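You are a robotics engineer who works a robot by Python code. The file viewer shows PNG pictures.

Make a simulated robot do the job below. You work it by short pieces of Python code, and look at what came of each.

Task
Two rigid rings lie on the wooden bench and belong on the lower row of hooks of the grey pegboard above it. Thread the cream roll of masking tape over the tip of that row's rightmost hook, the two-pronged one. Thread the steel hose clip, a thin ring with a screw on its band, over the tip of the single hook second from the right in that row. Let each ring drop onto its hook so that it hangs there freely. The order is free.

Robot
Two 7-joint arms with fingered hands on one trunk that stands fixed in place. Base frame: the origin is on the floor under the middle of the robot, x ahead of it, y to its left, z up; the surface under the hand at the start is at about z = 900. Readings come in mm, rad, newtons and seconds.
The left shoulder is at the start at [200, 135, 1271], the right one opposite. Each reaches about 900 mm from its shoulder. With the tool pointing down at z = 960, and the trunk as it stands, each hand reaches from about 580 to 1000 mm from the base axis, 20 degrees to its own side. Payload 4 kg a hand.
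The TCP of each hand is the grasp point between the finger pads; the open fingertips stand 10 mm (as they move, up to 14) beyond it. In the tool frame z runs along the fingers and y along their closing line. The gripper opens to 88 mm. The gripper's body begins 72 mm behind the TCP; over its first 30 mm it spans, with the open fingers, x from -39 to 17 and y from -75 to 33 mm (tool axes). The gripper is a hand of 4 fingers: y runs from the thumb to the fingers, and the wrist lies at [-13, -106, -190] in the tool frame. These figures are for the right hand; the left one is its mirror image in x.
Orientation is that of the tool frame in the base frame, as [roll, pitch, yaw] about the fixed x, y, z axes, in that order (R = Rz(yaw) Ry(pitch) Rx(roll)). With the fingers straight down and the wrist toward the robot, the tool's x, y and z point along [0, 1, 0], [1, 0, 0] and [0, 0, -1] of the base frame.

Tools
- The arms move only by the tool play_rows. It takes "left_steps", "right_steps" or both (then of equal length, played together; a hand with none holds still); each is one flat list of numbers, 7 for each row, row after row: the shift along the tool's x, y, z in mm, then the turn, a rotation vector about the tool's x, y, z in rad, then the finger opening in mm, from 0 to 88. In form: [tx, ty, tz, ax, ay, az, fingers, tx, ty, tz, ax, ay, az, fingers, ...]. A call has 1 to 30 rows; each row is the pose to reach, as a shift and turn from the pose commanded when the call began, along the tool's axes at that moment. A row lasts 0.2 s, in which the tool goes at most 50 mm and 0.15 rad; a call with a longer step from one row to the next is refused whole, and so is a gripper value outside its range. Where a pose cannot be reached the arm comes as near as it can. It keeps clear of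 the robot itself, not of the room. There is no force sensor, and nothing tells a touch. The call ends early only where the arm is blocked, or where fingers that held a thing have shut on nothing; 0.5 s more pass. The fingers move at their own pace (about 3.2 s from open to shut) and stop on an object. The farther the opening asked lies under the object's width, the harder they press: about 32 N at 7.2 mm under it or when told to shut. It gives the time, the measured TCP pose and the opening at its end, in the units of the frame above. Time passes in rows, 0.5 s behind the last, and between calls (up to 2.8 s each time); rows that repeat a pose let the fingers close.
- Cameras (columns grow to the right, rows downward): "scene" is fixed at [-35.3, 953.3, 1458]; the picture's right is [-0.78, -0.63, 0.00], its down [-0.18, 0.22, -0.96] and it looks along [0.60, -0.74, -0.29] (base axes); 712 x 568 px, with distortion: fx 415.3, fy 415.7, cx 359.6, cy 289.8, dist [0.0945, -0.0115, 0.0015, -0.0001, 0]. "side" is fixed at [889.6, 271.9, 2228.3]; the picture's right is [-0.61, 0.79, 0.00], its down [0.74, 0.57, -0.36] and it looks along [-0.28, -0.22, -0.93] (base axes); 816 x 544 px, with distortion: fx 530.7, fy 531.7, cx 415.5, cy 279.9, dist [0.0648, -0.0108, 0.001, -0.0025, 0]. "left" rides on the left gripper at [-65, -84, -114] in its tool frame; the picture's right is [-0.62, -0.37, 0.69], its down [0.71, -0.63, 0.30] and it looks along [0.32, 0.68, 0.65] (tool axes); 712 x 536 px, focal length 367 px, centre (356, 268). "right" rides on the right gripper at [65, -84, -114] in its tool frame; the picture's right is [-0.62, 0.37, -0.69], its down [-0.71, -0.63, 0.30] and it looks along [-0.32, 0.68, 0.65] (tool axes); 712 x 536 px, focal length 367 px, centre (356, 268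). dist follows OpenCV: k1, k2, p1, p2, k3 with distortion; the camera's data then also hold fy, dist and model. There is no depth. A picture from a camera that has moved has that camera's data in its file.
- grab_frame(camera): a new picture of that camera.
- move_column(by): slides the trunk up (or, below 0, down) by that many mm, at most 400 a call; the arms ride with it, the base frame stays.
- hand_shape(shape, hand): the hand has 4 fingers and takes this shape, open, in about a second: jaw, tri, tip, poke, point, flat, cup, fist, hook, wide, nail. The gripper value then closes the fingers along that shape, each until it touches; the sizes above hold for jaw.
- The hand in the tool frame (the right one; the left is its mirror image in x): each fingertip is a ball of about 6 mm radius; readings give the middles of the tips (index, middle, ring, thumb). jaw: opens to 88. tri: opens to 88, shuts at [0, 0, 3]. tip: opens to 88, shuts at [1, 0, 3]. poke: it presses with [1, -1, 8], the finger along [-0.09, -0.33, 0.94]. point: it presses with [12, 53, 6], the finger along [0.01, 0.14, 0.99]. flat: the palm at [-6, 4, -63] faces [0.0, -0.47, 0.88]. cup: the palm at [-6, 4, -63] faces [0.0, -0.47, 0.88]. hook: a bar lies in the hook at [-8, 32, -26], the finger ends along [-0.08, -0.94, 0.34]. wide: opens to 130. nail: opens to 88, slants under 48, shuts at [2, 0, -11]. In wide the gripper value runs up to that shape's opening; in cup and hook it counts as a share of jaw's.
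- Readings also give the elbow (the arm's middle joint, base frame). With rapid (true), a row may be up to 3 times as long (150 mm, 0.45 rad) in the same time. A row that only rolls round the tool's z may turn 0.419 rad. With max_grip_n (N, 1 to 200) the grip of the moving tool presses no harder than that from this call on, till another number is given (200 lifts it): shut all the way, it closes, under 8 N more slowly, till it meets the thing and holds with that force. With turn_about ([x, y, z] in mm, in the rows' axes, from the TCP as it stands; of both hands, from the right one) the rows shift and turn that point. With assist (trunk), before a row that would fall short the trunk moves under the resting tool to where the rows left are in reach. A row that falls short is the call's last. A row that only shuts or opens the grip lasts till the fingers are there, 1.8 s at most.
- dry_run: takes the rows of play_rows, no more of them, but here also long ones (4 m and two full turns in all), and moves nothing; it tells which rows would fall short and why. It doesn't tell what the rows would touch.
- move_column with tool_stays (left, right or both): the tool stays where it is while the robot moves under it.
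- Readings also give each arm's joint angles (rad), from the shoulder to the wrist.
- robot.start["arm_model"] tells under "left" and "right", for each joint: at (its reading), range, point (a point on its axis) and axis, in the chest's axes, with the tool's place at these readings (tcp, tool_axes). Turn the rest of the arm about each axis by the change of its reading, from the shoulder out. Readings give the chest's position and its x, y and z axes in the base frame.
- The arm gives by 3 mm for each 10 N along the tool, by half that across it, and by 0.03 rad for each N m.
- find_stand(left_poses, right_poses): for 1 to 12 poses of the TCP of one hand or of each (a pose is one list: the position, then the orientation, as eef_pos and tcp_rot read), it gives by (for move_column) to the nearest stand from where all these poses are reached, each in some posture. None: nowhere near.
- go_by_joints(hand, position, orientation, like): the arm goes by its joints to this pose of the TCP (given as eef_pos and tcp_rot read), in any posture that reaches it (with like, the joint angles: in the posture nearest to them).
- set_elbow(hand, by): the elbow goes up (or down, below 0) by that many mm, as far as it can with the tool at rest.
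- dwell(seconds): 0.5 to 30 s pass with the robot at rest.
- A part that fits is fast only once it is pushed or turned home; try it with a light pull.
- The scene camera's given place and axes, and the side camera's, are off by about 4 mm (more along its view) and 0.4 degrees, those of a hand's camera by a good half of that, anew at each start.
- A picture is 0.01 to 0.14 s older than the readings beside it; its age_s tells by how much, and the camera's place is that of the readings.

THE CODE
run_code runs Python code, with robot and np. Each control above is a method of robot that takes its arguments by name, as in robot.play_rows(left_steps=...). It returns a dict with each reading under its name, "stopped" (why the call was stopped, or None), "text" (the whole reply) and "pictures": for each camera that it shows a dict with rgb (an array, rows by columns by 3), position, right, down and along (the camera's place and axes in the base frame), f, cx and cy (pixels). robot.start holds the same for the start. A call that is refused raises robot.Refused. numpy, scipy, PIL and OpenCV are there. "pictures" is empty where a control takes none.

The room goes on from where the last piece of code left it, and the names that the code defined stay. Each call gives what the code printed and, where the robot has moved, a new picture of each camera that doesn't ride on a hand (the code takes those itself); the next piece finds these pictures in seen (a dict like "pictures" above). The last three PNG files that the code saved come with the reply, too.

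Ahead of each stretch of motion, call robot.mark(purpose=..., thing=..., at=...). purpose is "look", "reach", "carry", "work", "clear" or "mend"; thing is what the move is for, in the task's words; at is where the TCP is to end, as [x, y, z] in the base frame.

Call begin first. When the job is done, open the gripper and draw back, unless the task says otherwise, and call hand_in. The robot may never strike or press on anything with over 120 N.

Request:
begin()

```text
The code runs in /workdir/runs/start0.
time_s: 0.0
left_eef_pos: [401.3, 223.5, 1605.2]
left_tcp_rot: [-3.141, -0.001, 1.571]
left_finger_gap: 87.8
left_shape: jaw
left_fingertips: [[-4.7, 49.2, 2.4], [8.8, 49.7, 2.5], [22.9, 50.0, 0.0], [-0.5, -49.7, 1.3]]
left_joint angles: [-0.009, -0.515, -0.305, 1.538, 0.035, 1.478, -0.298]
left_elbow: [53.0, 145.4, 1598.0]
right_eef_pos: [448.5, -105.8, 1584.4]
right_tcp_rot: [3.141, -0.003, 1.569]
right_finger_gap: 87.9
right_shape: jaw
right_fingertips: [[6.0, 48.7, 2.3], [-9.3, 50.7, 3.0], [-22.7, 49.6, 0.4], [0.2, -50.0, 1.2]]
right_joint angles: [0.066, -0.48, 0.084, 1.621, 0.026, 1.353, 0.024]
right_elbow: [66.9, -123.8, 1606.9]
trunk travel left (down, up): [-726.0, 44.0]
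chest position: [200.1, -3.4, 1271.8]
chest axes: [[1.0, 0.0, -0.0005], [0.0, 1.0, 0.0021], [0.0005, -0.0021, 1.0]]
at 0 s; pictures: scene, side
```

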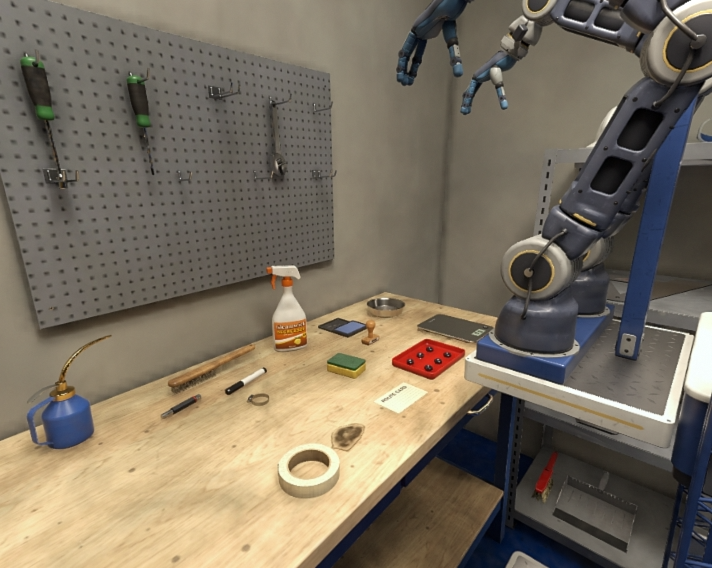

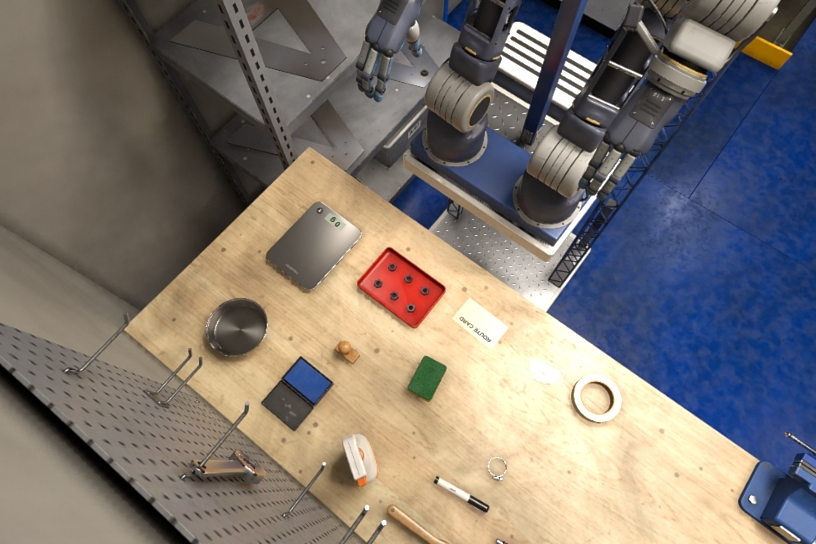

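```python
from PIL import Image
import cv2, json
s=robot.start
print(s.keys())
for k,v in s['pictures'].items():
    print(k,{a:(b if a!='rgb' else b.shape) for a,b in v.items()})
print(json.dumps(s['arm_model'],default=lambda o:np.array(o).tolist()))
def crop(p,box,sc,name):
    im=Image.fromarray(p['rgb'] if isinstance(p,dict) else p).crop(box)
    im=im.resize((im.width*sc,im.height*sc),Image.BICUBIC); im.save(name)
crop(s['pictures']['scene'],(160,60,350,220),6,'a.png')
crop(s['pictures']['side'],(40,290,410,544),4,'b.png')
```

```text
dict_keys(['stopped', 'text', 'time_s', 'left_eef_pos', 'left_tcp_rot', 'left_finger_gap', 'left_shape', 'left_fingertips', 'left_joint angles', 'left_elbow', 'right_eef_pos', 'right_tcp_rot', 'right_finger_gap', 'right_shape', 'right_fingertips', 'right_joint angles', 'right_elbow', 'trunk travel left (down, up)', 'chest position', 'chest axes', 'pictures', 'arm_model'])
scene {'position': array([ -35.3,  953.3, 1458. ]), 'right': array([-0.7763, -0.6304,  0.    ]), 'down': array([-0.1798,  0.2214, -0.9585]), 'along': array([ 0.6042, -0.744 , -0.2852]), 'f': 415.3, 'cx': 359.6, 'cy': 289.8, 'fy': 415.7, 'dist': array([ 0.0945, -0.0115,  0.0015, -0.0001,  0.    ]), 'model': 'radial', 'age_s': 0.115, 'rgb': (568, 712, 3)}
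right {'position': array([ 367.3,  -40.7, 1697.9]), 'right': array([ 0.368 , -0.6203,  0.6927]), 'down': array([-0.6289, -0.7148, -0.3059]), 'along': array([ 0.6848, -0.3231, -0.6531]), 'f': 366.6, 'cx': 356.0, 'cy': 268.0, 'age_s': 0.088, 'rgb': (536, 712, 3)}
left {'position': array([ 316.5,  159.1, 1717.7]), 'right': array([-0.3679, -0.6187, -0.6942]), 'down': array([-0.6302,  0.7148, -0.303 ]), 'along': array([ 0.6836,  0.326 , -0.6529]), 'f': 366.6, 'cx': 356.0, 'cy': 268.0, 'age_s': 0.091, 'rgb': (536, 712, 3)}
side {'position': array([ 889.6,  271.9, 2228.3]), 'right': array([-0.6107,  0.7918,  0.    ]), 'down': array([ 0.7402,  0.5709, -0.3551]), 'along': array([-0.2812, -0.2169, -0.9348]), 'f': 530.7, 'cx': 415.5, 'cy': 279.9, 'fy': 531.7, 'dist': array([ 0.0648, -0.0108,  0.001 , -0.0025,  0.    ]), 'model': 'radial', 'age_s': 0.11, 'rgb': (544, 816, 3)}
{"left": {"at": [-0.00925, -0.51522, -0.30543, 1.53746, 0.03473, 1.47812, -0.2981], "range": [[-2.16421, 2.16421], [-1.46608, 2.05949], [-2.56563, 2.56563], [0.03491, 2.56563], [-2.86234, 2.86234], [-2.00713, 2.00713], [-3.00197, 3.00197]], "point": [[-0.5, 137.4, -150.5], [-0.6, 137.7, -0.5], [-53.9, 138.4, 93.6], [-147.5, 150.9, 330.4], [-83.3, 180.8, 413.0], [93.9, 244.8, 521.3], [136.0, 244.6, 465.4]], "axis": [[-0.0005, 0.0021, 1.0], [0.0092, 1.0, -0.0021], [0.4931, -0.0064, -0.87], [-0.2528, 0.9558, -0.1503], [-0.8155, -0.2941, -0.4984], [-0.2346, 0.9553, -0.1799], [-0.6022, 0.0025, 0.7983]], "slides": [false, false, false, false, false, false, false], "tcp": [199.9, 231.6, 331.6], "tool_axes": [[-0.0001, 1.0, -0.0032], [1.0, 0.0001, 0.0005], [0.0005, -0.0032, -1.0]]}, "right": {"at": [0.06597, -0.47927, 0.08378, 1.62106, 0.02548, 1.35246, 0.02374], "range": [[-2.16421, 2.16421], [-1.46608, 2.05949], [-2.56563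, 2.56563], [0.03491, 2.56563], [-2.86234, 2.86234], [-2.00713, 2.00713], [-3.00197, 3.00197]], "point": [[-0.5, -132.6, -149.9], [-0.6, -132.3, 0.1], [-50.4, -128.8, 96.0], [-133.7, -119.7, 336.8], [-56.1, -115.9, 412.9], [141.6, -110.6, 503.0], [183.8, -110.8, 447.1]], "axis": [[0.0005, -0.0021, -1.0], [0.0659, 0.9978, -0.0021], [-0.4606, 0.0323, 0.887], [-0.0084, 0.9991, -0.0407], [0.9096, 0.0245, 0.4147], [-0.0189, 0.9997, -0.0176], [0.6022, -0.0026, -0.7983]], "slides": [false, false, false, false, false, false, false], "tcp": [247.6, -98.6, 313.2], "tool_axes": [[0.0001, 1.0, -0.0032], [1.0, -0.0001, 0.0005], [0.0005, -0.0032, -1.0]]}}
at 0 s; pictures: a.png, b.png
```

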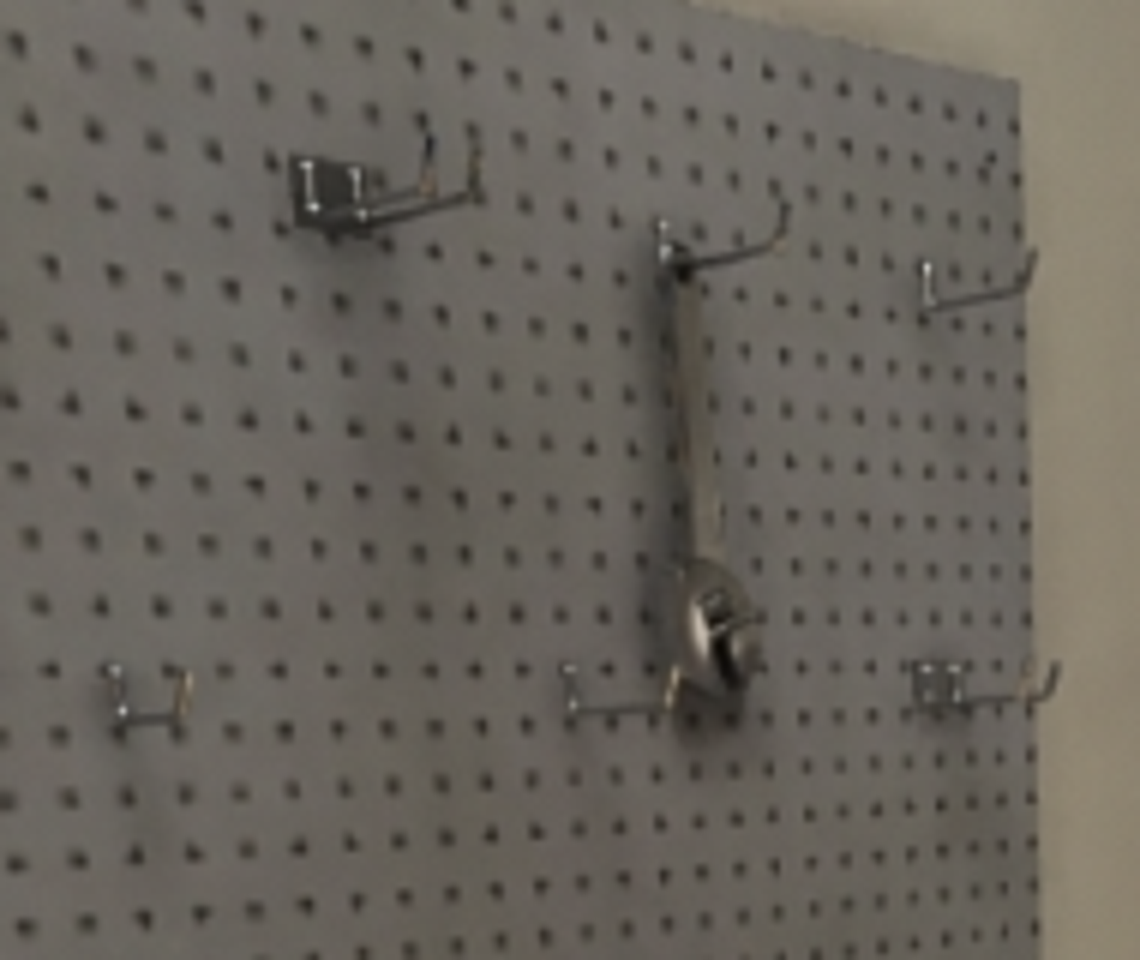

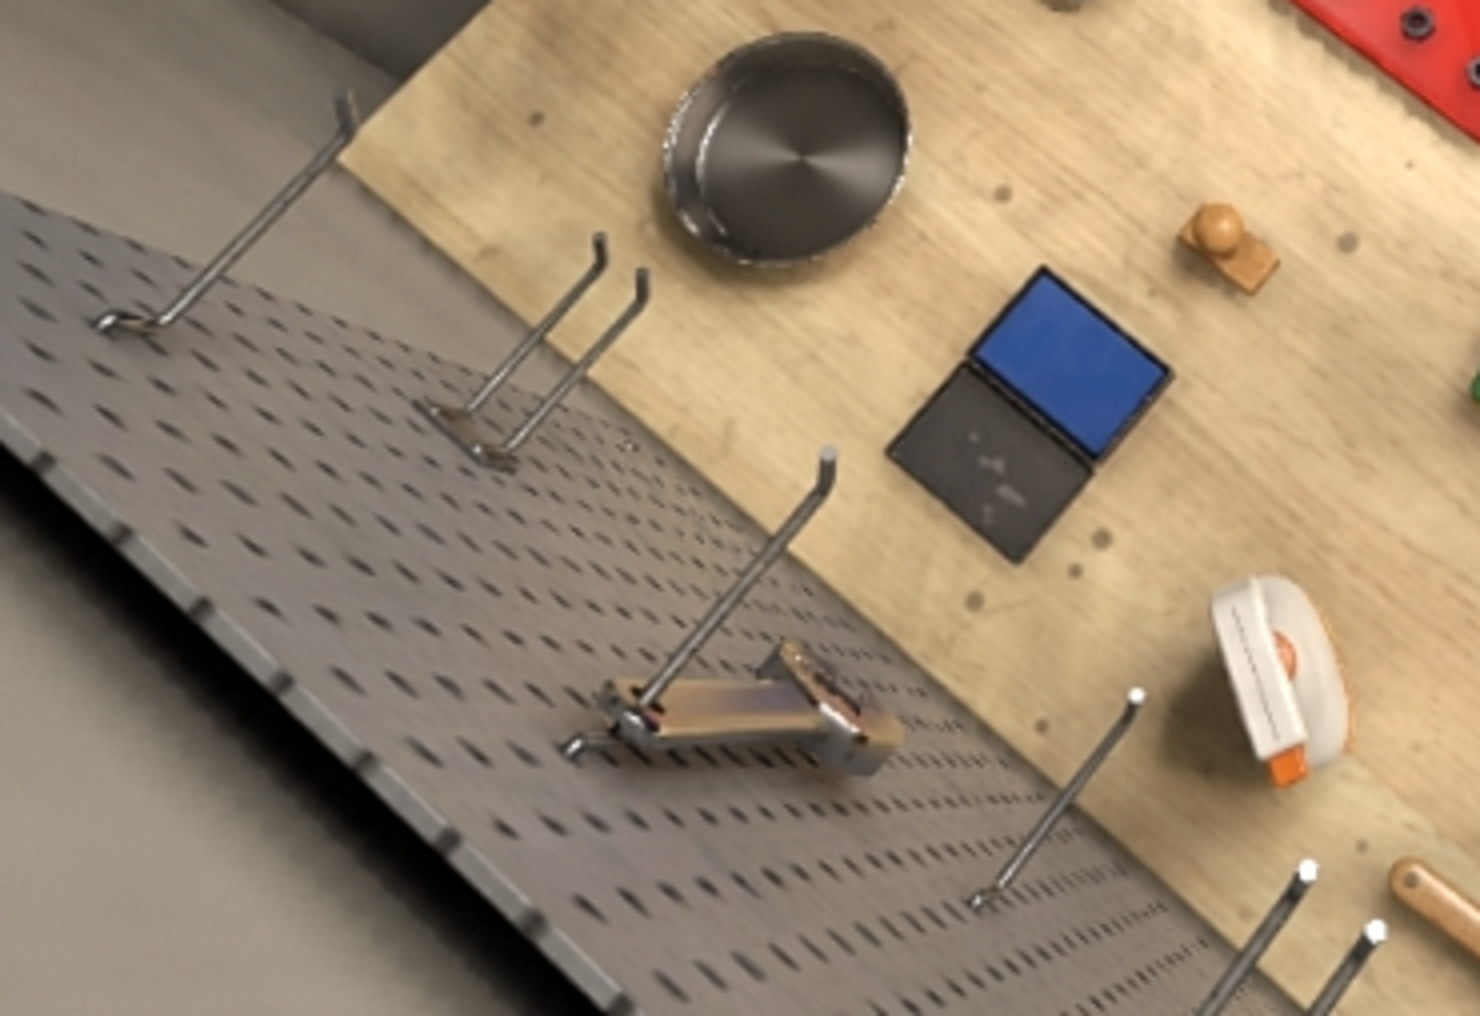

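```python
P0=s['pictures']
Image.fromarray(np.hstack([P0['left']['rgb'],P0['right']['rgb']])).save('a.png')
crop(P0['scene'],(220,360,380,510),6,'b.png')
crop(P0['side'],(470,350,640,500),6,'c.png')
```

```text
at 0 s; pictures: a.png, b.png, c.png
```

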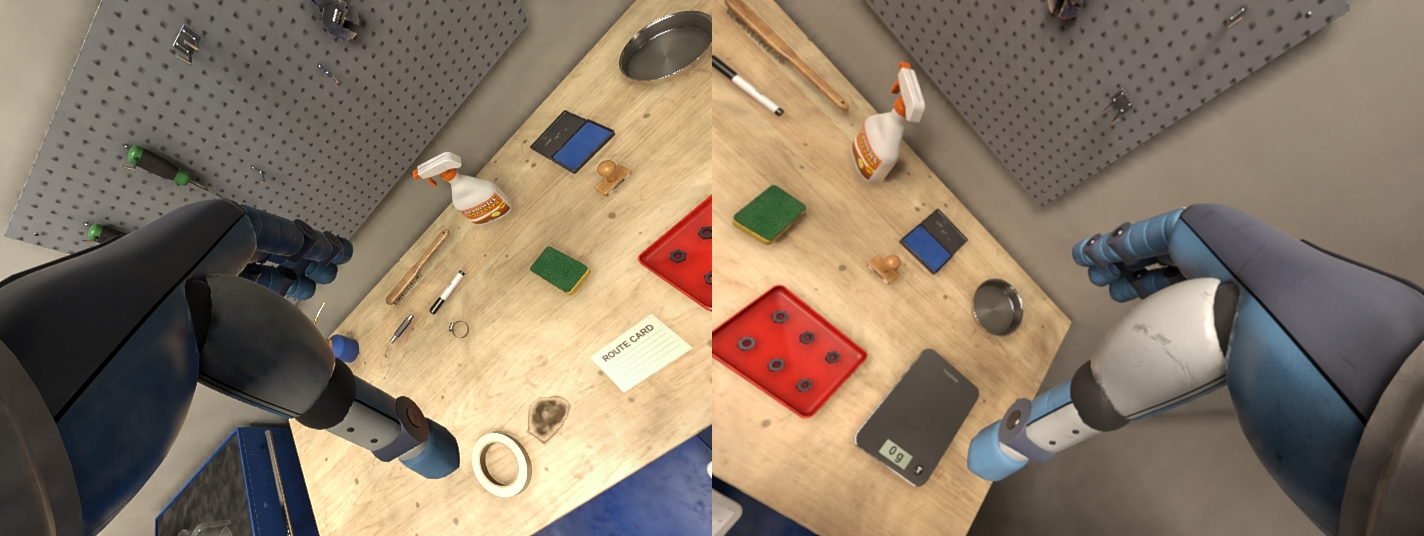

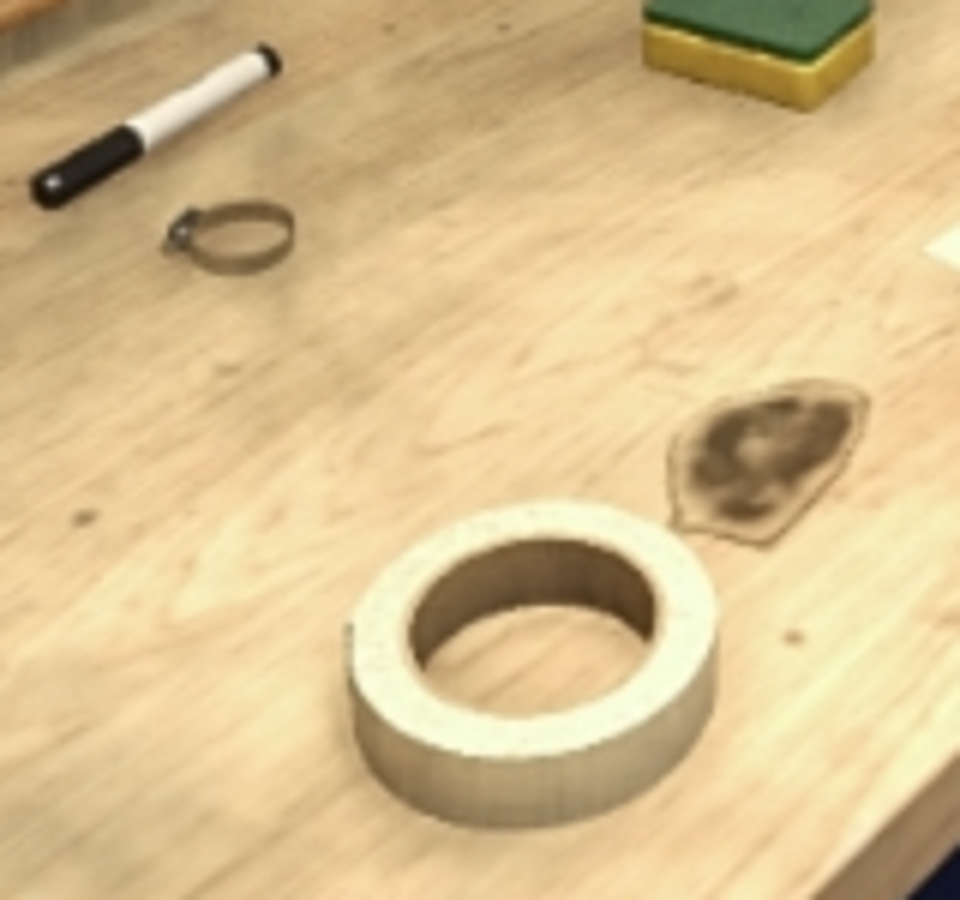

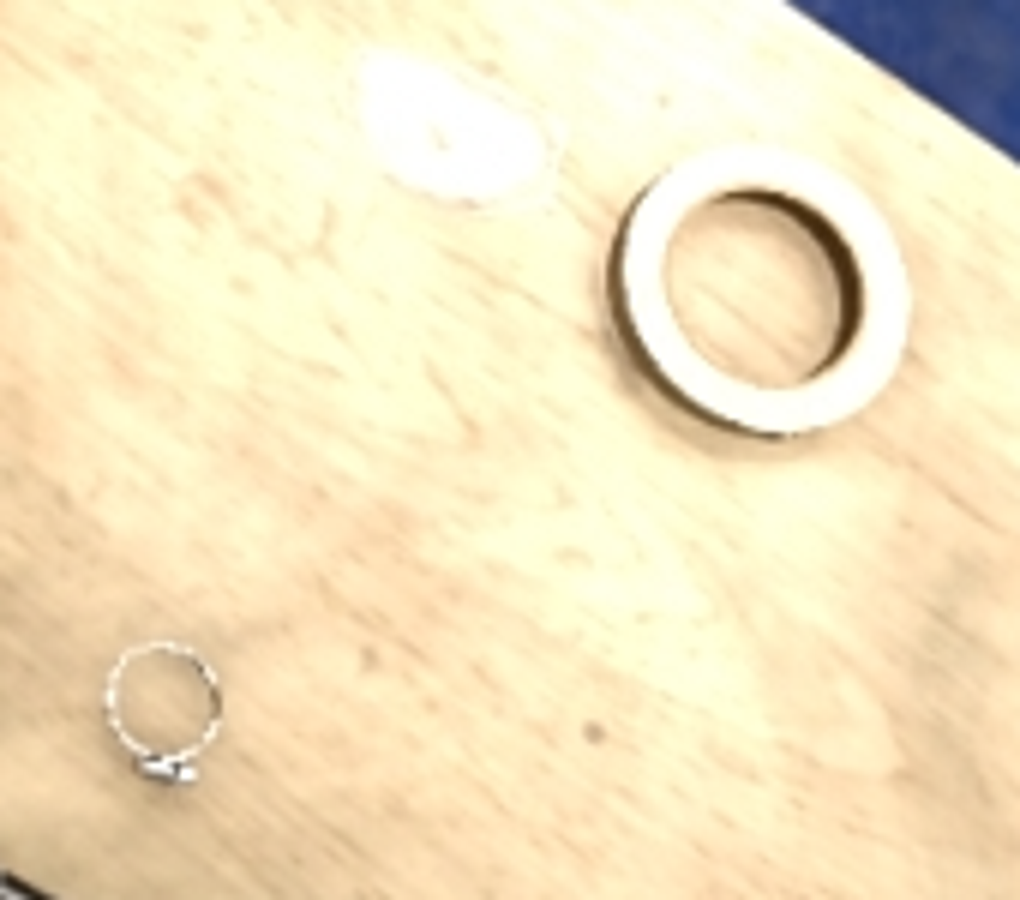

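```python
from scipy.spatial.transform import Rotation as Rot
from scipy.optimize import least_squares
np.set_printoptions(precision=3,suppress=True,linewidth=150)
def camR(p):
    M=np.array([p['right'],p['down'],p['along']]).T
    U,S,Vt=np.linalg.svd(M); return U@Vt
def proj(p,X):
    X=np.atleast_2d(np.array(X,float)); c=(X-p['position'])@camR(p)
    x=c[:,0]/c[:,2]; y=c[:,1]/c[:,2]
    if 'dist' in p:
        k1,k2,p1,p2,k3=p['dist']; r2=x*x+y*y; k=1+k1*r2+k2*r2*r2+k3*r2**3
        x,y=x*k+2*p1*x*y+p2*(r2+2*x*x), y*k+p1*(r2+2*y*y)+2*p2*x*y
    return np.stack([p['f']*x+p['cx'],p.get('fy',p['f'])*y+p['cy']],1)
def ray(p,uv):
    x=(uv[0]-p['cx'])/p['f']; y=(uv[1]-p['cy'])/p.get('fy',p['f'])
    if 'dist' in p:
        k1,k2,p1,p2,k3=p['dist']; x0,y0=x,y
        for _ in range(20):
            r2=x*x+y*y; k=1+k1*r2+k2*r2*r2+k3*r2**3
            x,y=(x0-(2*p1*x*y+p2*(r2+2*x*x)))/k,(y0-(p1*(r2+2*y*y)+2*p2*x*y))/k
    d=camR(p)@np.array([x,y,1.]); return d/np.linalg.norm(d)
def onz(p,uv,z):
    d=ray(p,uv); return p['position']+d*(z-p['position'][2])/d[2]
def tri(obs):
    A=np.zeros((3,3)); b=np.zeros(3)
    for p,uv in obs:
        d=ray(p,uv); M=np.eye(3)-np.outer(d,d); A+=M; b+=M@p['position']
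    X=np.linalg.solve(A,b)
    r=least_squares(lambda X:np.concatenate([proj(p,X)[0]-uv for p,uv in obs]),X)
    return r.x, r.fun
sc_,sd_,L0,R0=P0['scene'],P0['side'],P0['left'],P0['right']
def U(box,sc,X,Y): return np.array([box[0]+X/sc,box[1]+Y/sc])
A=lambda X,Y:U((160,60),6,X,Y); B=lambda X,Y:U((40,290),4,X,Y)
print('single tip',tri([(sc_,A(677,668)),(sd_,B(1136,695))]))
print('single bend',tri([(sc_,A(667,708)),(sd_,B(1128,722))]))
print('single root',tri([(sc_,A(574,712)),(sd_,B(1000,892))]))
print('dbl tipR',tri([(sc_,A(1057,664)),(sd_,B(600,238))]))
print('dbl tipL',tri([(sc_,A(1031,664)),(sd_,B(642,272))]))
print('tape',tri([(sc_,U((220,360),6,535,628)),(sd_,U((470,350),6,766,289))]))
print('clip',tri([(sc_,U((220,360),6,240,232)),(sd_,U((470,350),6,164,702))]))
crop(L0,(290,0,400,110),8,'a.png')
crop(R0,(370,60,460,150),8,'b.png')
crop(L0,(420,290,580,510),4,'c.png')
```

```text
single tip (array([ 945.061,  153.11 , 1438.986]), array([-3.521,  0.491, -0.419, -1.639]))
single bend (array([ 954.656,  153.877, 1420.645]), array([-3.786,  0.502, -0.467, -1.771]))
single root (array([1022.368,  154.97 , 1417.535]), array([-3.359,  0.33 , -0.449, -1.451]))
dbl tipR (array([ 944.342, -112.497, 1437.941]), array([-3.215,  0.921, -0.139, -1.491]))
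dbl tipL (array([ 944.024,  -90.802, 1438.167]), array([-3.291,  0.909, -0.159, -1.528]))
tape (array([462.289, 497.99 , 917.148]), array([-2.464,  0.288, -0.712, -3.021]))
clip (array([740.785, 397.691, 903.16 ]), array([-2.323,  0.124, -0.638, -2.015]))
at 0 s; pictures: a.png, b.png, c.png
```

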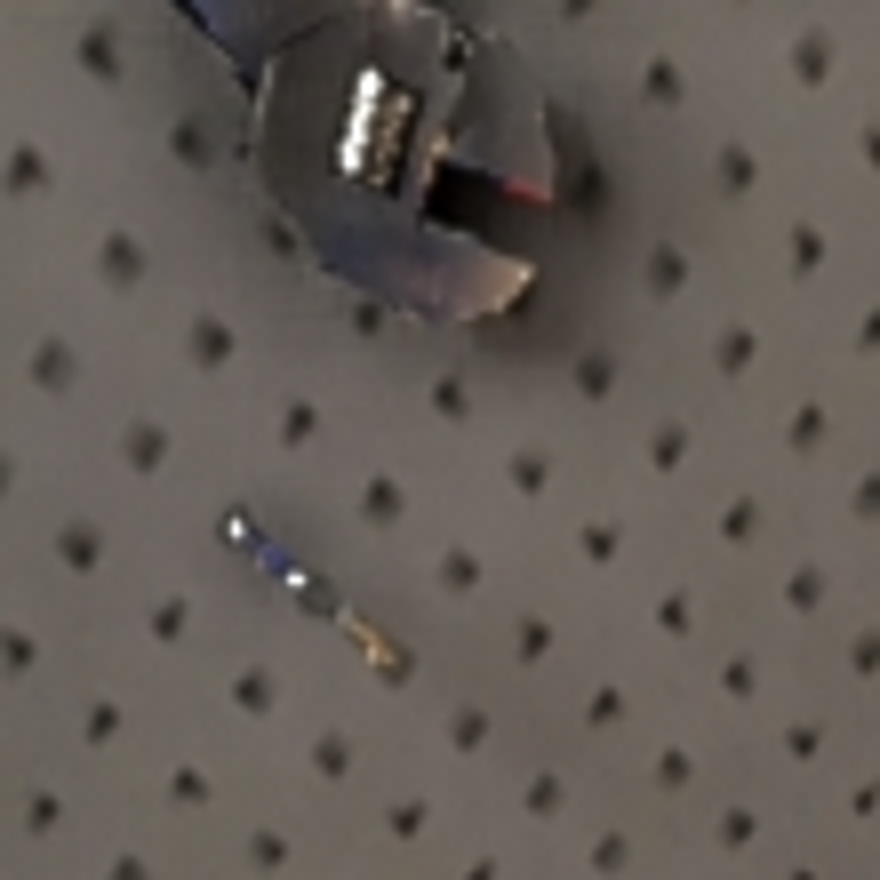

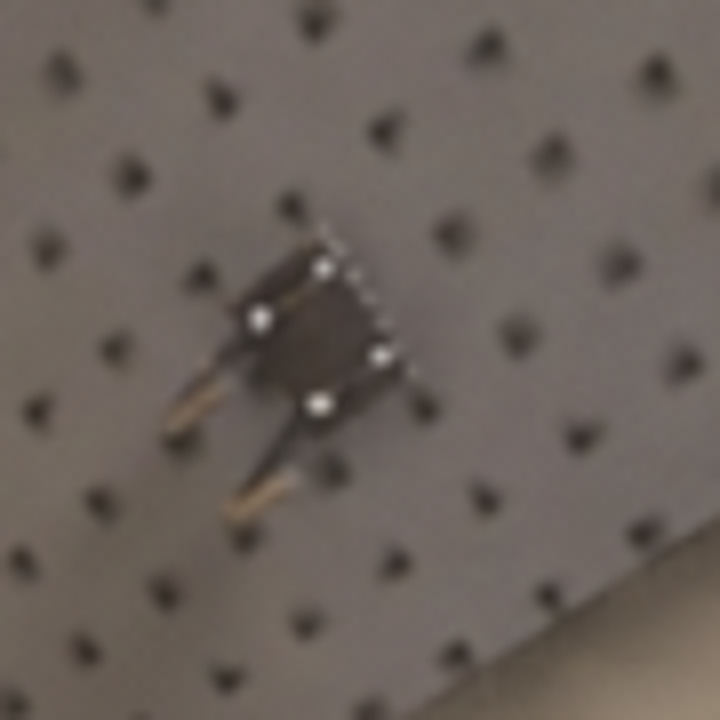

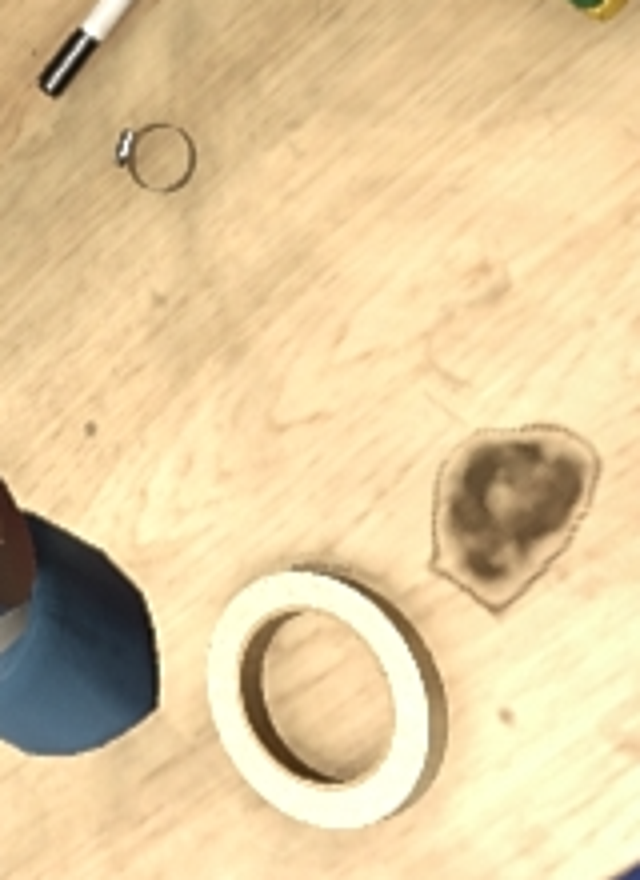

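```python
def rect(p,o,eu,ev,W,H):
    uu,vv=np.meshgrid(np.arange(W),np.arange(H))
    X=np.array(o)+uu.reshape(-1,1)*np.array(eu)+vv.reshape(-1,1)*np.array(ev)
    uv=proj(p,X)-0.5
    c=(X-p['position'])@camR(p)
    bad=(c[:,2]<=0)|(np.hypot(c[:,0],c[:,1])/c[:,2]>1.5)
    uv[bad]=-100
    return cv2.remap(p['rgb'],uv[:,0].reshape(H,W).astype('f4'),uv[:,1].reshape(H,W).astype('f4'),cv2.INTER_CUBIC)
ims=[rect(p,[1060,700,900],[0,-1.5,0],[-1.5,0,0],800,480) for p in (sc_,sd_,L0,R0)]
Image.fromarray(np.vstack([np.hstack(ims[:2]),np.hstack(ims[2:])])).save('a.png')
ims=[rect(p,[1028,800,1800],[0,-1.3,0],[0,0,-1.3],800,560) for p in (sc_,sd_,L0,R0)]
Image.fromarray(np.vstack([np.hstack(ims[:2]),np.hstack(ims[2:])])).save('b.png')
```

```text
at 0 s; pictures: a.png, b.png
```

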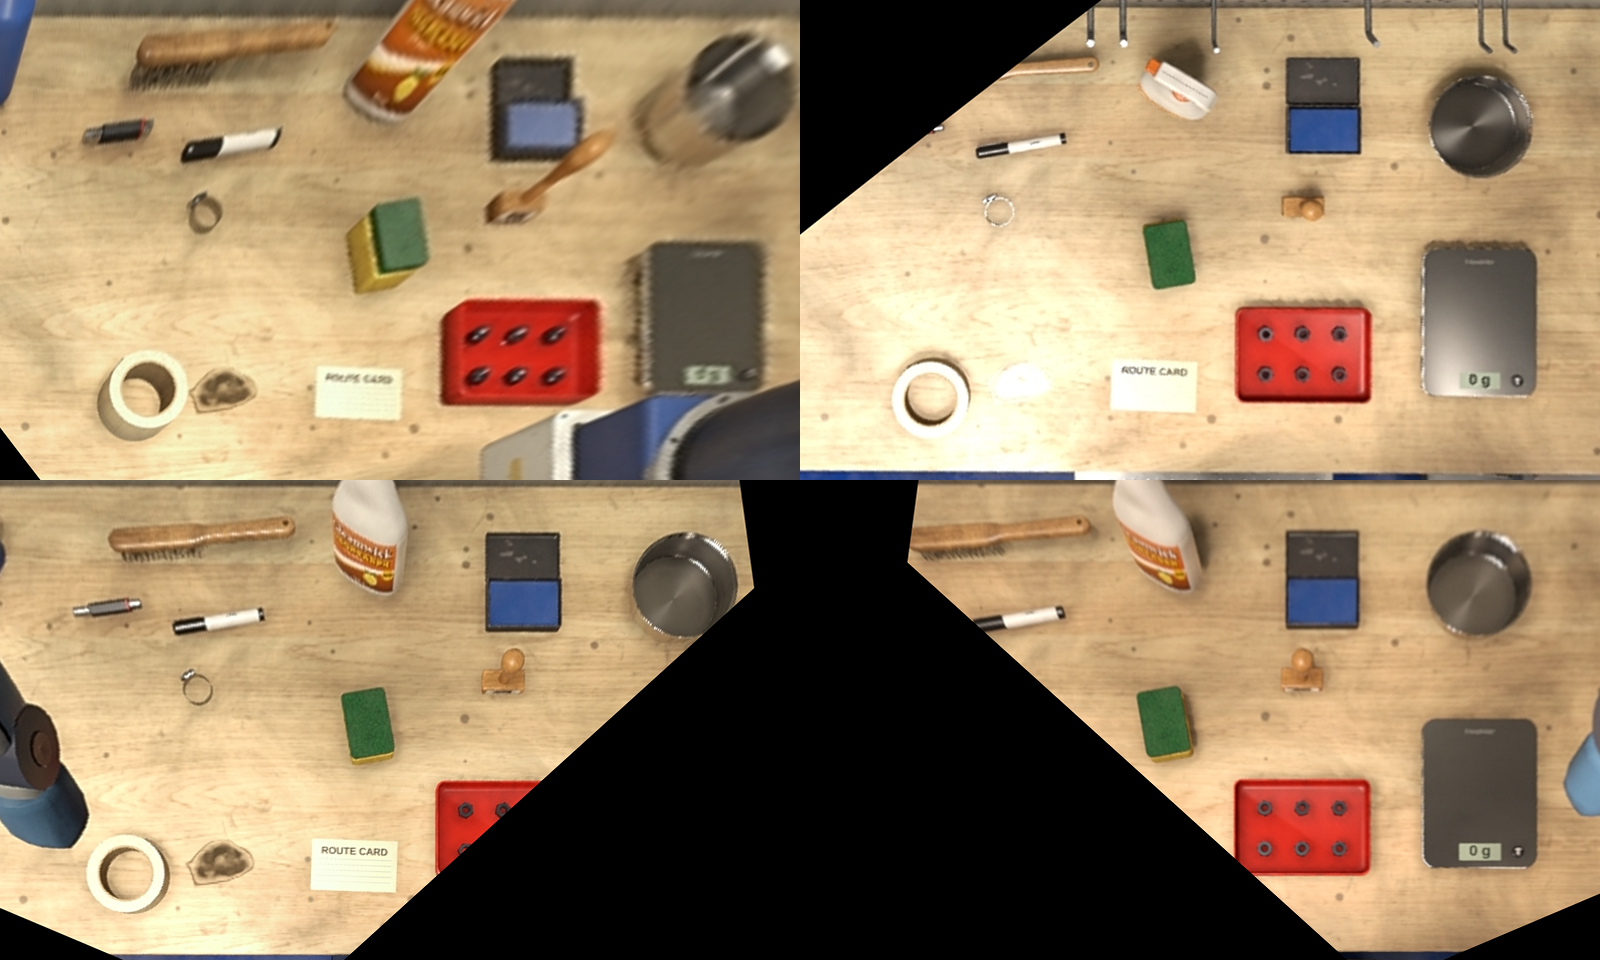

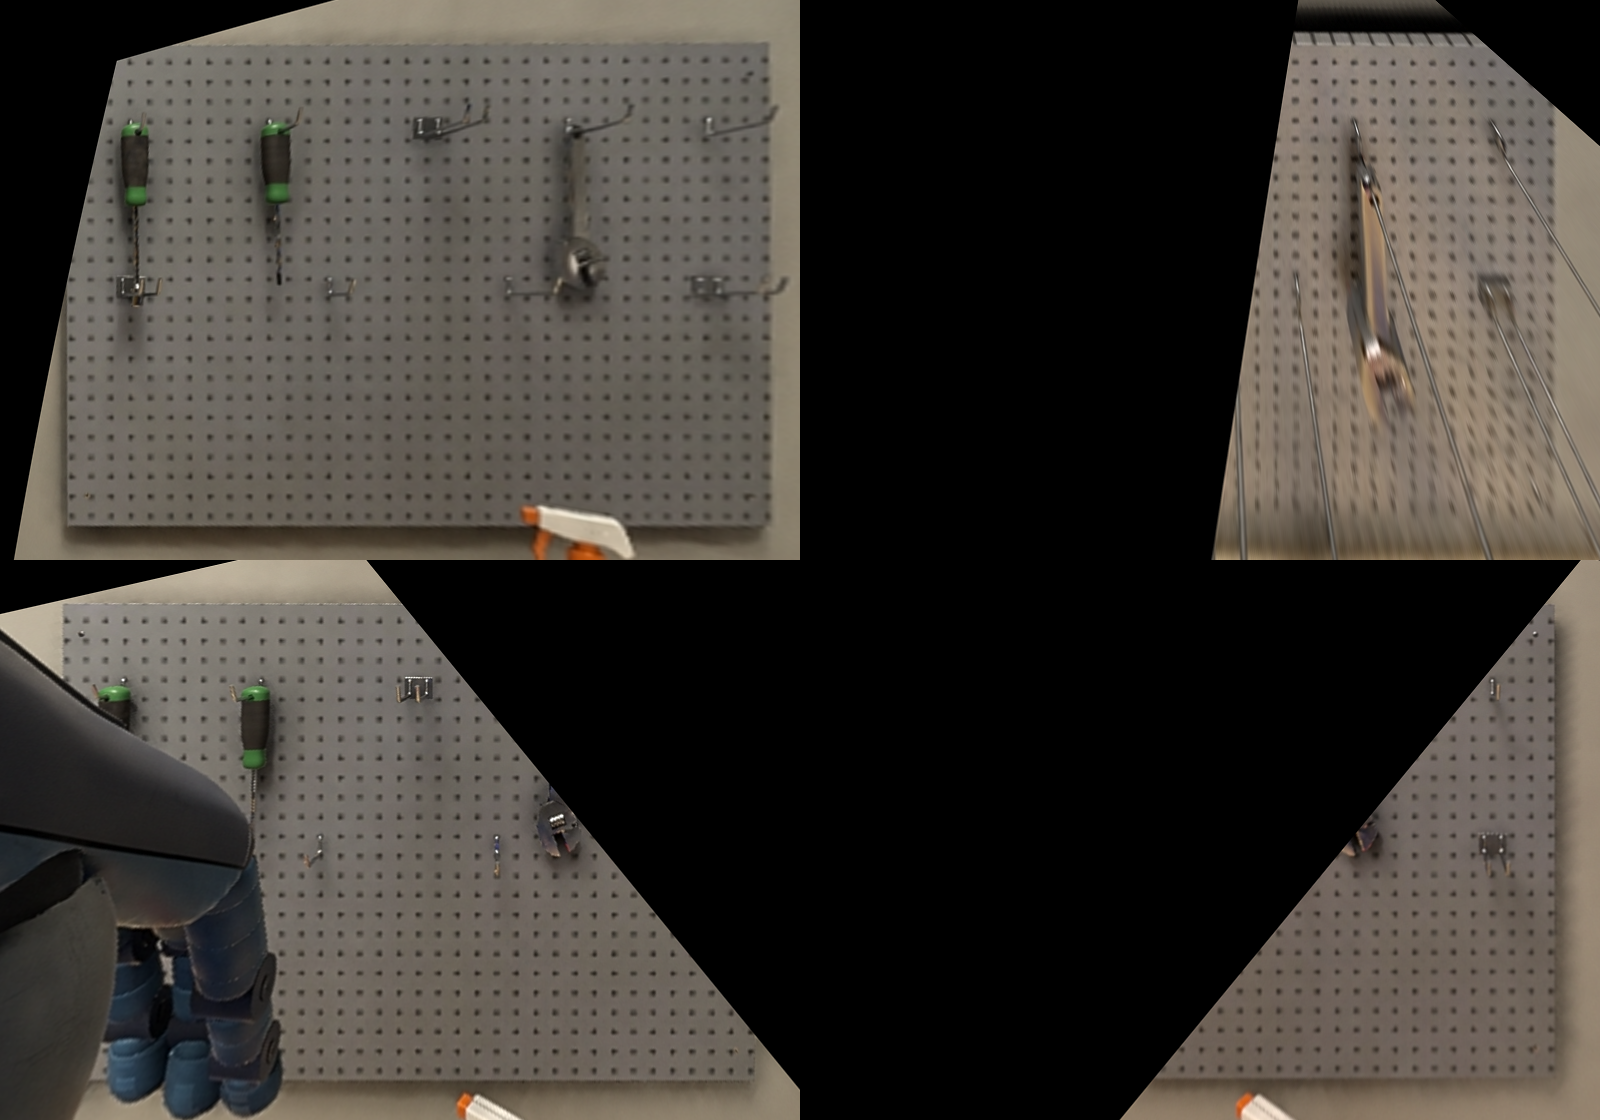

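```python
from scipy import ndimage as ndi
def blobs(im,sig,thr):
    g=np.log(im.astype(float).mean(2)+5)
    valid=ndi.minimum_filter(im.sum(2)>0,size=int(8*sig))
    r=ndi.gaussian_filter(g,sig*2.2)-ndi.gaussian_filter(g,sig)
    m=(r==ndi.maximum_filter(r,size=9))&(r>thr)&valid
    out=[]
    for y,x in zip(*np.nonzero(m)):
        if 2<x<im.shape[1]-3 and 2<y<im.shape[0]-3:
            dx=0.5*(r[y,x-1]-r[y,x+1])/(r[y,x-1]-2*r[y,x]+r[y,x+1]); dy=0.5*(r[y-1,x]-r[y+1,x])/(r[y-1,x]-2*r[y,x]+r[y+1,x])
            out.append((x+dx,y+dy,r[y,x]))
    return np.array(out)
cams0={'scene':sc_,'side':sd_,'left':L0,'right':R0}
holeobs={}
for (n,p),im,(o,pit) in zip(cams0.items(),ims,[((508,278.5),19.85),((497,276),19.54),((497,276.5),19.54),((497,276.5),19.54)]):
    b=blobs(im,2.0,0.06)[:,:2]
    H=np.array([[pit,0,o[0]],[0,pit,o[1]],[0,0,1.]])
    for it,tol in enumerate([5,3,2,1.6]):
        g=cv2.perspectiveTransform(b[None],np.linalg.inv(H))[0]; gi=np.round(g)
        ok=(np.linalg.norm(g-gi,axis=1)*pit<tol)&(gi[:,0]>=-21)&(gi[:,0]<=12)&(gi[:,1]>=-11)&(gi[:,1]<=(12 if n!='side' else 3))
        H,_=cv2.findHomography(gi[ok],b[ok],0)
    X=np.array([1028,800,1800])+b[ok,:1]*np.array([0,-1.3,0])+b[ok,1:]*np.array([0,0,-1.3])
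    holeobs[n]=(gi[ok],proj(p,X)); print(n,ok.sum(),len(b))
# bench knots
bim={n:rect(p,[1060,700,900],[0,-1.5,0],[-1.5,0,0],800,480) for n,p in cams0.items()}
kn={'scene':[(467,247),(596,158),(458,64),(103,266),(177,444),(27,420),(688,173),(441,26)],
    'side':[(465,243),(595,154),(457,59),(102,262),(174,438),(26,416),(687,171),(438,22)],
    'left':[(465,238),(595,151),(456,57),(98,262),(172,438),(23,419),None,(438,19)],
    'right':[(465,237),(594,148),(456,54),None,None,None,(686,165),(437,16)]}
knobs={}
for n,p in cams0.items():
    b=blobs(bim[n],2.2,0.015)
    L=[]
    for i,k in enumerate(kn[n]):
        if k is None: continue
        d=np.linalg.norm(b[:,:2]-k,axis=1); j=d.argmin()
        print(n,i,b[j],round(d[j],1))
        if d[j]<3.5: L.append((i,proj(p,np.array([1060-1.5*b[j,1],700-1.5*b[j,0],900]))[0]))
    knobs[n]=L
```

```text
scene 761 946
side 179 382
left 448 653
right 222 287
scene 0 [467.693 247.713   0.158] 1.0
scene 1 [599.024 174.427   0.093] 16.7
scene 2 [456.974  51.467   0.158] 12.6
scene 3 [ 99.771 266.713   0.019] 3.3
scene 4 [179.106 435.642   0.073] 8.6
scene 5 [ 24.877 425.724   0.152] 6.1
scene 6 [692.075 176.571   0.022] 5.4
scene 7 [441.153  32.092   0.139] 6.1
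side 0 [464.259 238.142   0.148] 4.9
side 1 [604.019 160.029   0.024] 10.8
side 2 [455.988  60.463   0.016] 1.8
side 3 [107.004 273.634   0.083] 12.7
side 4 [177.72  426.042   0.02 ] 12.5
side 5 [ 24.362 416.286   0.096] 1.7
side 6 [687.212 172.196   0.154] 1.2
side 7 [437.794  19.685   0.11 ] 2.3
left 0 [464.299 237.933   0.169] 0.7
left 1 [603.466 159.284   0.026] 11.8
left 2 [455.738  59.436   0.02 ] 2.4
left 3 [ 96.988 259.233   0.019] 2.9
left 4 [177.446 427.976   0.063] 11.4
left 5 [ 22.988 418.785   0.136] 0.2
left 7 [437.081  18.39    0.14 ] 1.1
right 0 [464.989 235.475   0.159] 1.5
right 1 [604.059 156.561   0.022] 13.2
right 2 [456.04   57.173   0.018] 3.2
right 6 [696.247 161.825   0.03 ] 10.7
right 7 [437.455  16.005   0.106] 0.5
at 0 s; pictures: none, as the robot has not moved
```

```python
def knots(im):
    b=blobs(im,2.2,0.05); out=[]
    f=im.astype(float)
    for x,y,r in b:
        xi,yi=int(round(x)),int(round(y))
        if r>0.2 or xi<10 or yi<10 or xi>im.shape[1]-11 or yi>im.shape[0]-11: continue
        th=np.linspace(0,2*np.pi,24,endpoint=False)
        rg=f[(yi+9*np.sin(th)).round().astype(int),(xi+9*np.cos(th)).round().astype(int)]
        if rg.mean(1).std()/rg.mean()<0.06 and rg[:,0].mean()>rg[:,2].mean()*1.15 and rg[:,1].mean()>100: out.append((x,y,r))
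    return np.array(out)
kb={n:knots(bim[n]) for n in cams0}
groups=[]
for n in ['side','left','right','scene']:
    for k in kb[n]:
        q=k[:2]-([3,8] if n=='scene' else [0,0])
        for g in groups:
            if np.linalg.norm(g['c']-q)<8 and n not in g: g[n]=k; break
        else: groups.append({'c':q,n:k})
groups=[g for g in groups if len(g)>2]
for g in groups: print({k:np.round(v,1).tolist() for k,v in g.items() if k!='c'})
```

```text
{'side': [437.8, 19.7, 0.1], 'left': [437.1, 18.4, 0.1], 'right': [437.5, 16.0, 0.1]}
{'side': [490.3, 37.5, 0.2], 'left': [489.6, 36.4, 0.2], 'right': [490.3, 33.9, 0.2], 'scene': [494.6, 46.4, 0.1]}
{'side': [466.2, 69.8, 0.1], 'left': [465.7, 68.8, 0.2], 'right': [466.3, 66.3, 0.1], 'scene': [470.4, 79.1, 0.1]}
{'side': [773.2, 70.6, 0.1], 'right': [773.9, 65.7, 0.1]}
{'side': [466.1, 85.7, 0.2], 'right': [466.3, 82.1, 0.2], 'scene': [469.9, 94.6, 0.1]}
{'side': [309.9, 142.3, 0.1], 'left': [309.1, 142.2, 0.1], 'right': [309.8, 139.9, 0.1], 'scene': [313.1, 151.3, 0.1]}
{'side': [593.9, 165.6, 0.2], 'left': [593.9, 164.6, 0.2], 'right': [594.6, 162.0, 0.2], 'scene': [599.0, 174.4, 0.1]}
{'side': [333.1, 171.1, 0.1], 'left': [332.4, 171.0, 0.1], 'right': [333.2, 168.6, 0.1], 'scene': [336.4, 179.9, 0.1]}
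{'side': [464.3, 238.1, 0.1], 'left': [464.3, 237.9, 0.2], 'right': [465.0, 235.5, 0.2], 'scene': [467.7, 247.7, 0.2]}
{'side': [747.5, 251.1, 0.1], 'right': [748.4, 247.3, 0.1]}
{'side': [162.4, 252.9, 0.1], 'left': [161.2, 253.8, 0.1], 'scene': [163.9, 262.3, 0.1]}
{'side': [107.0, 273.6, 0.1], 'left': [105.8, 274.8, 0.1], 'scene': [108.5, 282.9, 0.1]}
{'side': [24.4, 416.3, 0.1], 'left': [23.0, 418.8, 0.1], 'scene': [24.9, 425.7, 0.2]}
{'side': [310.2, 417.4, 0.1], 'left': [310.3, 418.8, 0.1], 'scene': [312.4, 427.2, 0.1]}
{'side': [411.1, 418.7, 0.1], 'scene': [413.6, 428.4, 0.2]}
{'side': [537.6, 419.2, 0.1], 'right': [539.0, 416.7, 0.1]}
{'side': [382.3, 444.7, 0.1], 'scene': [384.9, 454.6, 0.1]}
{'left': [24.2, 177.9, 0.1], 'scene': [28.1, 186.3, 0.1]}
{'left': [263.1, 330.2, 0.1], 'scene': [265.1, 338.8, 0.1]}
{'left': [177.4, 428.0, 0.1], 'scene': [179.1, 435.6, 0.1]}
{'left': [204.2, 451.4, 0.1], 'scene': [206.0, 459.4, 0.1]}
at 0 s; pictures: none, as the robot has not moved
```

```python
names=['scene','side','left','right']
def corr(p,d):
    q=dict(p); R=camR(p); q['position']=p['position']+R@d[:3]
    R2=R@Rot.from_rotvec(d[3:6]).as_matrix(); q['right'],q['down'],q['along']=R2.T; return q
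kobs=[(n,i,proj(cams0[n],[1060-1.5*g[n][1],700-1.5*g[n][0],900])[0]) for i,g in enumerate(groups) for n in names if n in g]
K0=np.array([[1060-1.5*g['c'][1],700-1.5*g['c'][0]] for g in groups])
def holeX(b,gi):
    return b[:3]+gi[:,:1]*b[4]*np.array([np.sin(b[3]),-np.cos(b[3]),0])+gi[:,1:]*b[5]*np.array([0,0,-1])
def res(x):
    D={n:x[6*i:6*i+6] for i,n in enumerate(names)}; C={n:corr(cams0[n],D[n]) for n in names}
    b=x[24:30]; zt=x[30]; K=x[31:].reshape(-1,2); r=[]
    for n in names:
        s_=1 if n in('scene','side') else 0.55
        r+= [D[n][:3]/(s_*np.array([3,3,5])), D[n][3:]/(s_*0.005)]
        gi,uv=holeobs[n]; r.append(((proj(C[n],holeX(b,gi))-uv)/0.7).ravel())
    for n,i,uv in kobs: r.append((proj(C[n],[*K[i],zt])[0]-uv)/0.2)
    r.append([(zt-900)/3,b[3]/0.02,(b[4]-25.4)/0.2,(b[5]-25.4)/0.2])
    return np.concatenate(r)
x0=np.concatenate([np.zeros(24),[1028,154,1441,0,25.4,25.4,900],K0.ravel()])
sol=least_squares(res,x0,x_scale='jac',loss='soft_l1'); x=sol.x
D={n:x[6*i:6*i+6] for i,n in enumerate(names)}; C={n:corr(cams0[n],D[n]) for n in names}
for n in names:
    gi,uv=holeobs[n]; print(n,D[n][:3],np.degrees(D[n][3:]),(proj(C[n],holeX(x[24:30],gi))-uv).std(0))
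print(x[24:31]); print(np.std(sol.fun[-4-2*len(kobs):-4])*0.2)
print(np.sqrt(np.diag(np.linalg.inv(sol.jac.T@sol.jac)))[24:31])
S,Sd=C['scene'],C['side']
print('single tip',tri([(S,A(677,668)),(Sd,B(1136,695))]))
print('single bend',tri([(S,A(667,708)),(Sd,B(1128,722))]))
print('single root',tri([(S,A(574,712)),(Sd,B(1000,892))]))
print('dbl tipR',tri([(S,A(1057,664)),(Sd,B(600,238))]))
print('dbl tipL',tri([(S,A(1031,664)),(Sd,B(642,272))]))
print('tape',tri([(S,U((220,360),6,535,628)),(Sd,U((470,350),6,766,289)),(C['left'],U((420,290),4,319,699))]))
print('clip',tri([(S,U((220,360),6,240,237)),(Sd,U((470,350),6,164,702)),(C['left'],U((420,290),4,162,158))]))
```

```text
scene [-2.856 -1.902  5.276] [-0.048 -0.49   0.005] [0.137 0.152]
side [-2.239 -1.179 -2.252] [-0.012  0.102 -0.294] [0.287 0.227]
left [-0.439  0.295  1.535] [-0.076  0.104 -0.033] [0.19  0.177]
right [-0.923  1.245 -1.608] [-0.031 -0.181 -0.032] [0.153 0.19 ]
[1029.49   155.872 1438.384    0.001   25.46    25.46   899.882]
0.044709741174116496
[2.223 1.765 1.394 0.002 0.07  0.07  2.152]
single tip (array([ 946.367,  155.377, 1440.346]), array([-0.133,  0.018, -0.016, -0.062]))
single bend (array([ 955.922,  156.284, 1422.031]), array([-0.428,  0.055, -0.052, -0.2  ]))
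single root (array([1023.442,  157.546, 1418.748]), array([ 0., -0.,  0.,  0.]))
dbl tipR (array([ 946.874, -109.653, 1440.234]), array([-0.041,  0.011, -0.002, -0.019]))
dbl tipL (array([ 946.463,  -88.045, 1440.394]), array([-0.098,  0.027, -0.005, -0.046]))
tape (array([463.926, 501.7  , 921.824]), array([ 0.278,  0.436, -0.159, -0.769, -0.863, -0.308]))
clip (array([741.573, 402.64 , 904.943]), array([ 0.286,  0.096, -0.098,  0.065, -0.263,  0.07 ]))
at 0 s; pictures: none, as the robot has not moved
```

```python
def circ(c,r,n=[0,0,1],N=90):
    n=np.array(n,float); n/=np.linalg.norm(n); a=np.cross(n,[0.3,1,0.2]); a/=np.linalg.norm(a); b=np.cross(n,a)
    t=np.linspace(0,2*np.pi,N); return np.array(c)+r*(np.cos(t)[:,None]*a+np.sin(t)[:,None]*b)
def over(p,curves,ctr,half,sc,dots=True):
    c=proj(p,ctr)[0]; x0,y0=int(c[0]-half),int(c[1]-half)
    im=np.array(Image.fromarray(p['rgb']).crop((x0,y0,x0+2*half,y0+2*half)).resize((2*half*sc,2*half*sc),Image.BICUBIC))
    cols=[(255,0,0),(0,160,255),(0,200,0),(255,0,255),(255,255,0)]
    for i,cv_ in enumerate(curves):
        for u in (proj(p,cv_)-[x0,y0])*sc:
            if np.all(np.abs(u)<1e4): cv2.circle(im,(int(u[0]),int(u[1])),1,cols[i%5],-1)
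    return im
tc=np.array([463.3,502,0])
cur=[circ(tc+[0,0,924],55.5),circ(tc+[0,0,924],38),circ(tc+[0,0,900],55.5),circ(tc+[0,0,900],38)]
Image.fromarray(np.hstack([over(C[n],cur,tc+[0,0,912],38,7) for n in names[:3]])).save('a.png')
cc=np.array([741.6,402.6,0])
cur=[circ(cc+[0,0,909],22,N=50),circ(cc+[0,0,900],22,N=50)]
Image.fromarray(np.vstack([np.hstack([over(C[n],k,cc+[0,0,904],16,16) for n in names[:3]]) for k in (cur,[])])).save('b.png')
```

```text
at 0 s; pictures: a.png, b.png
```

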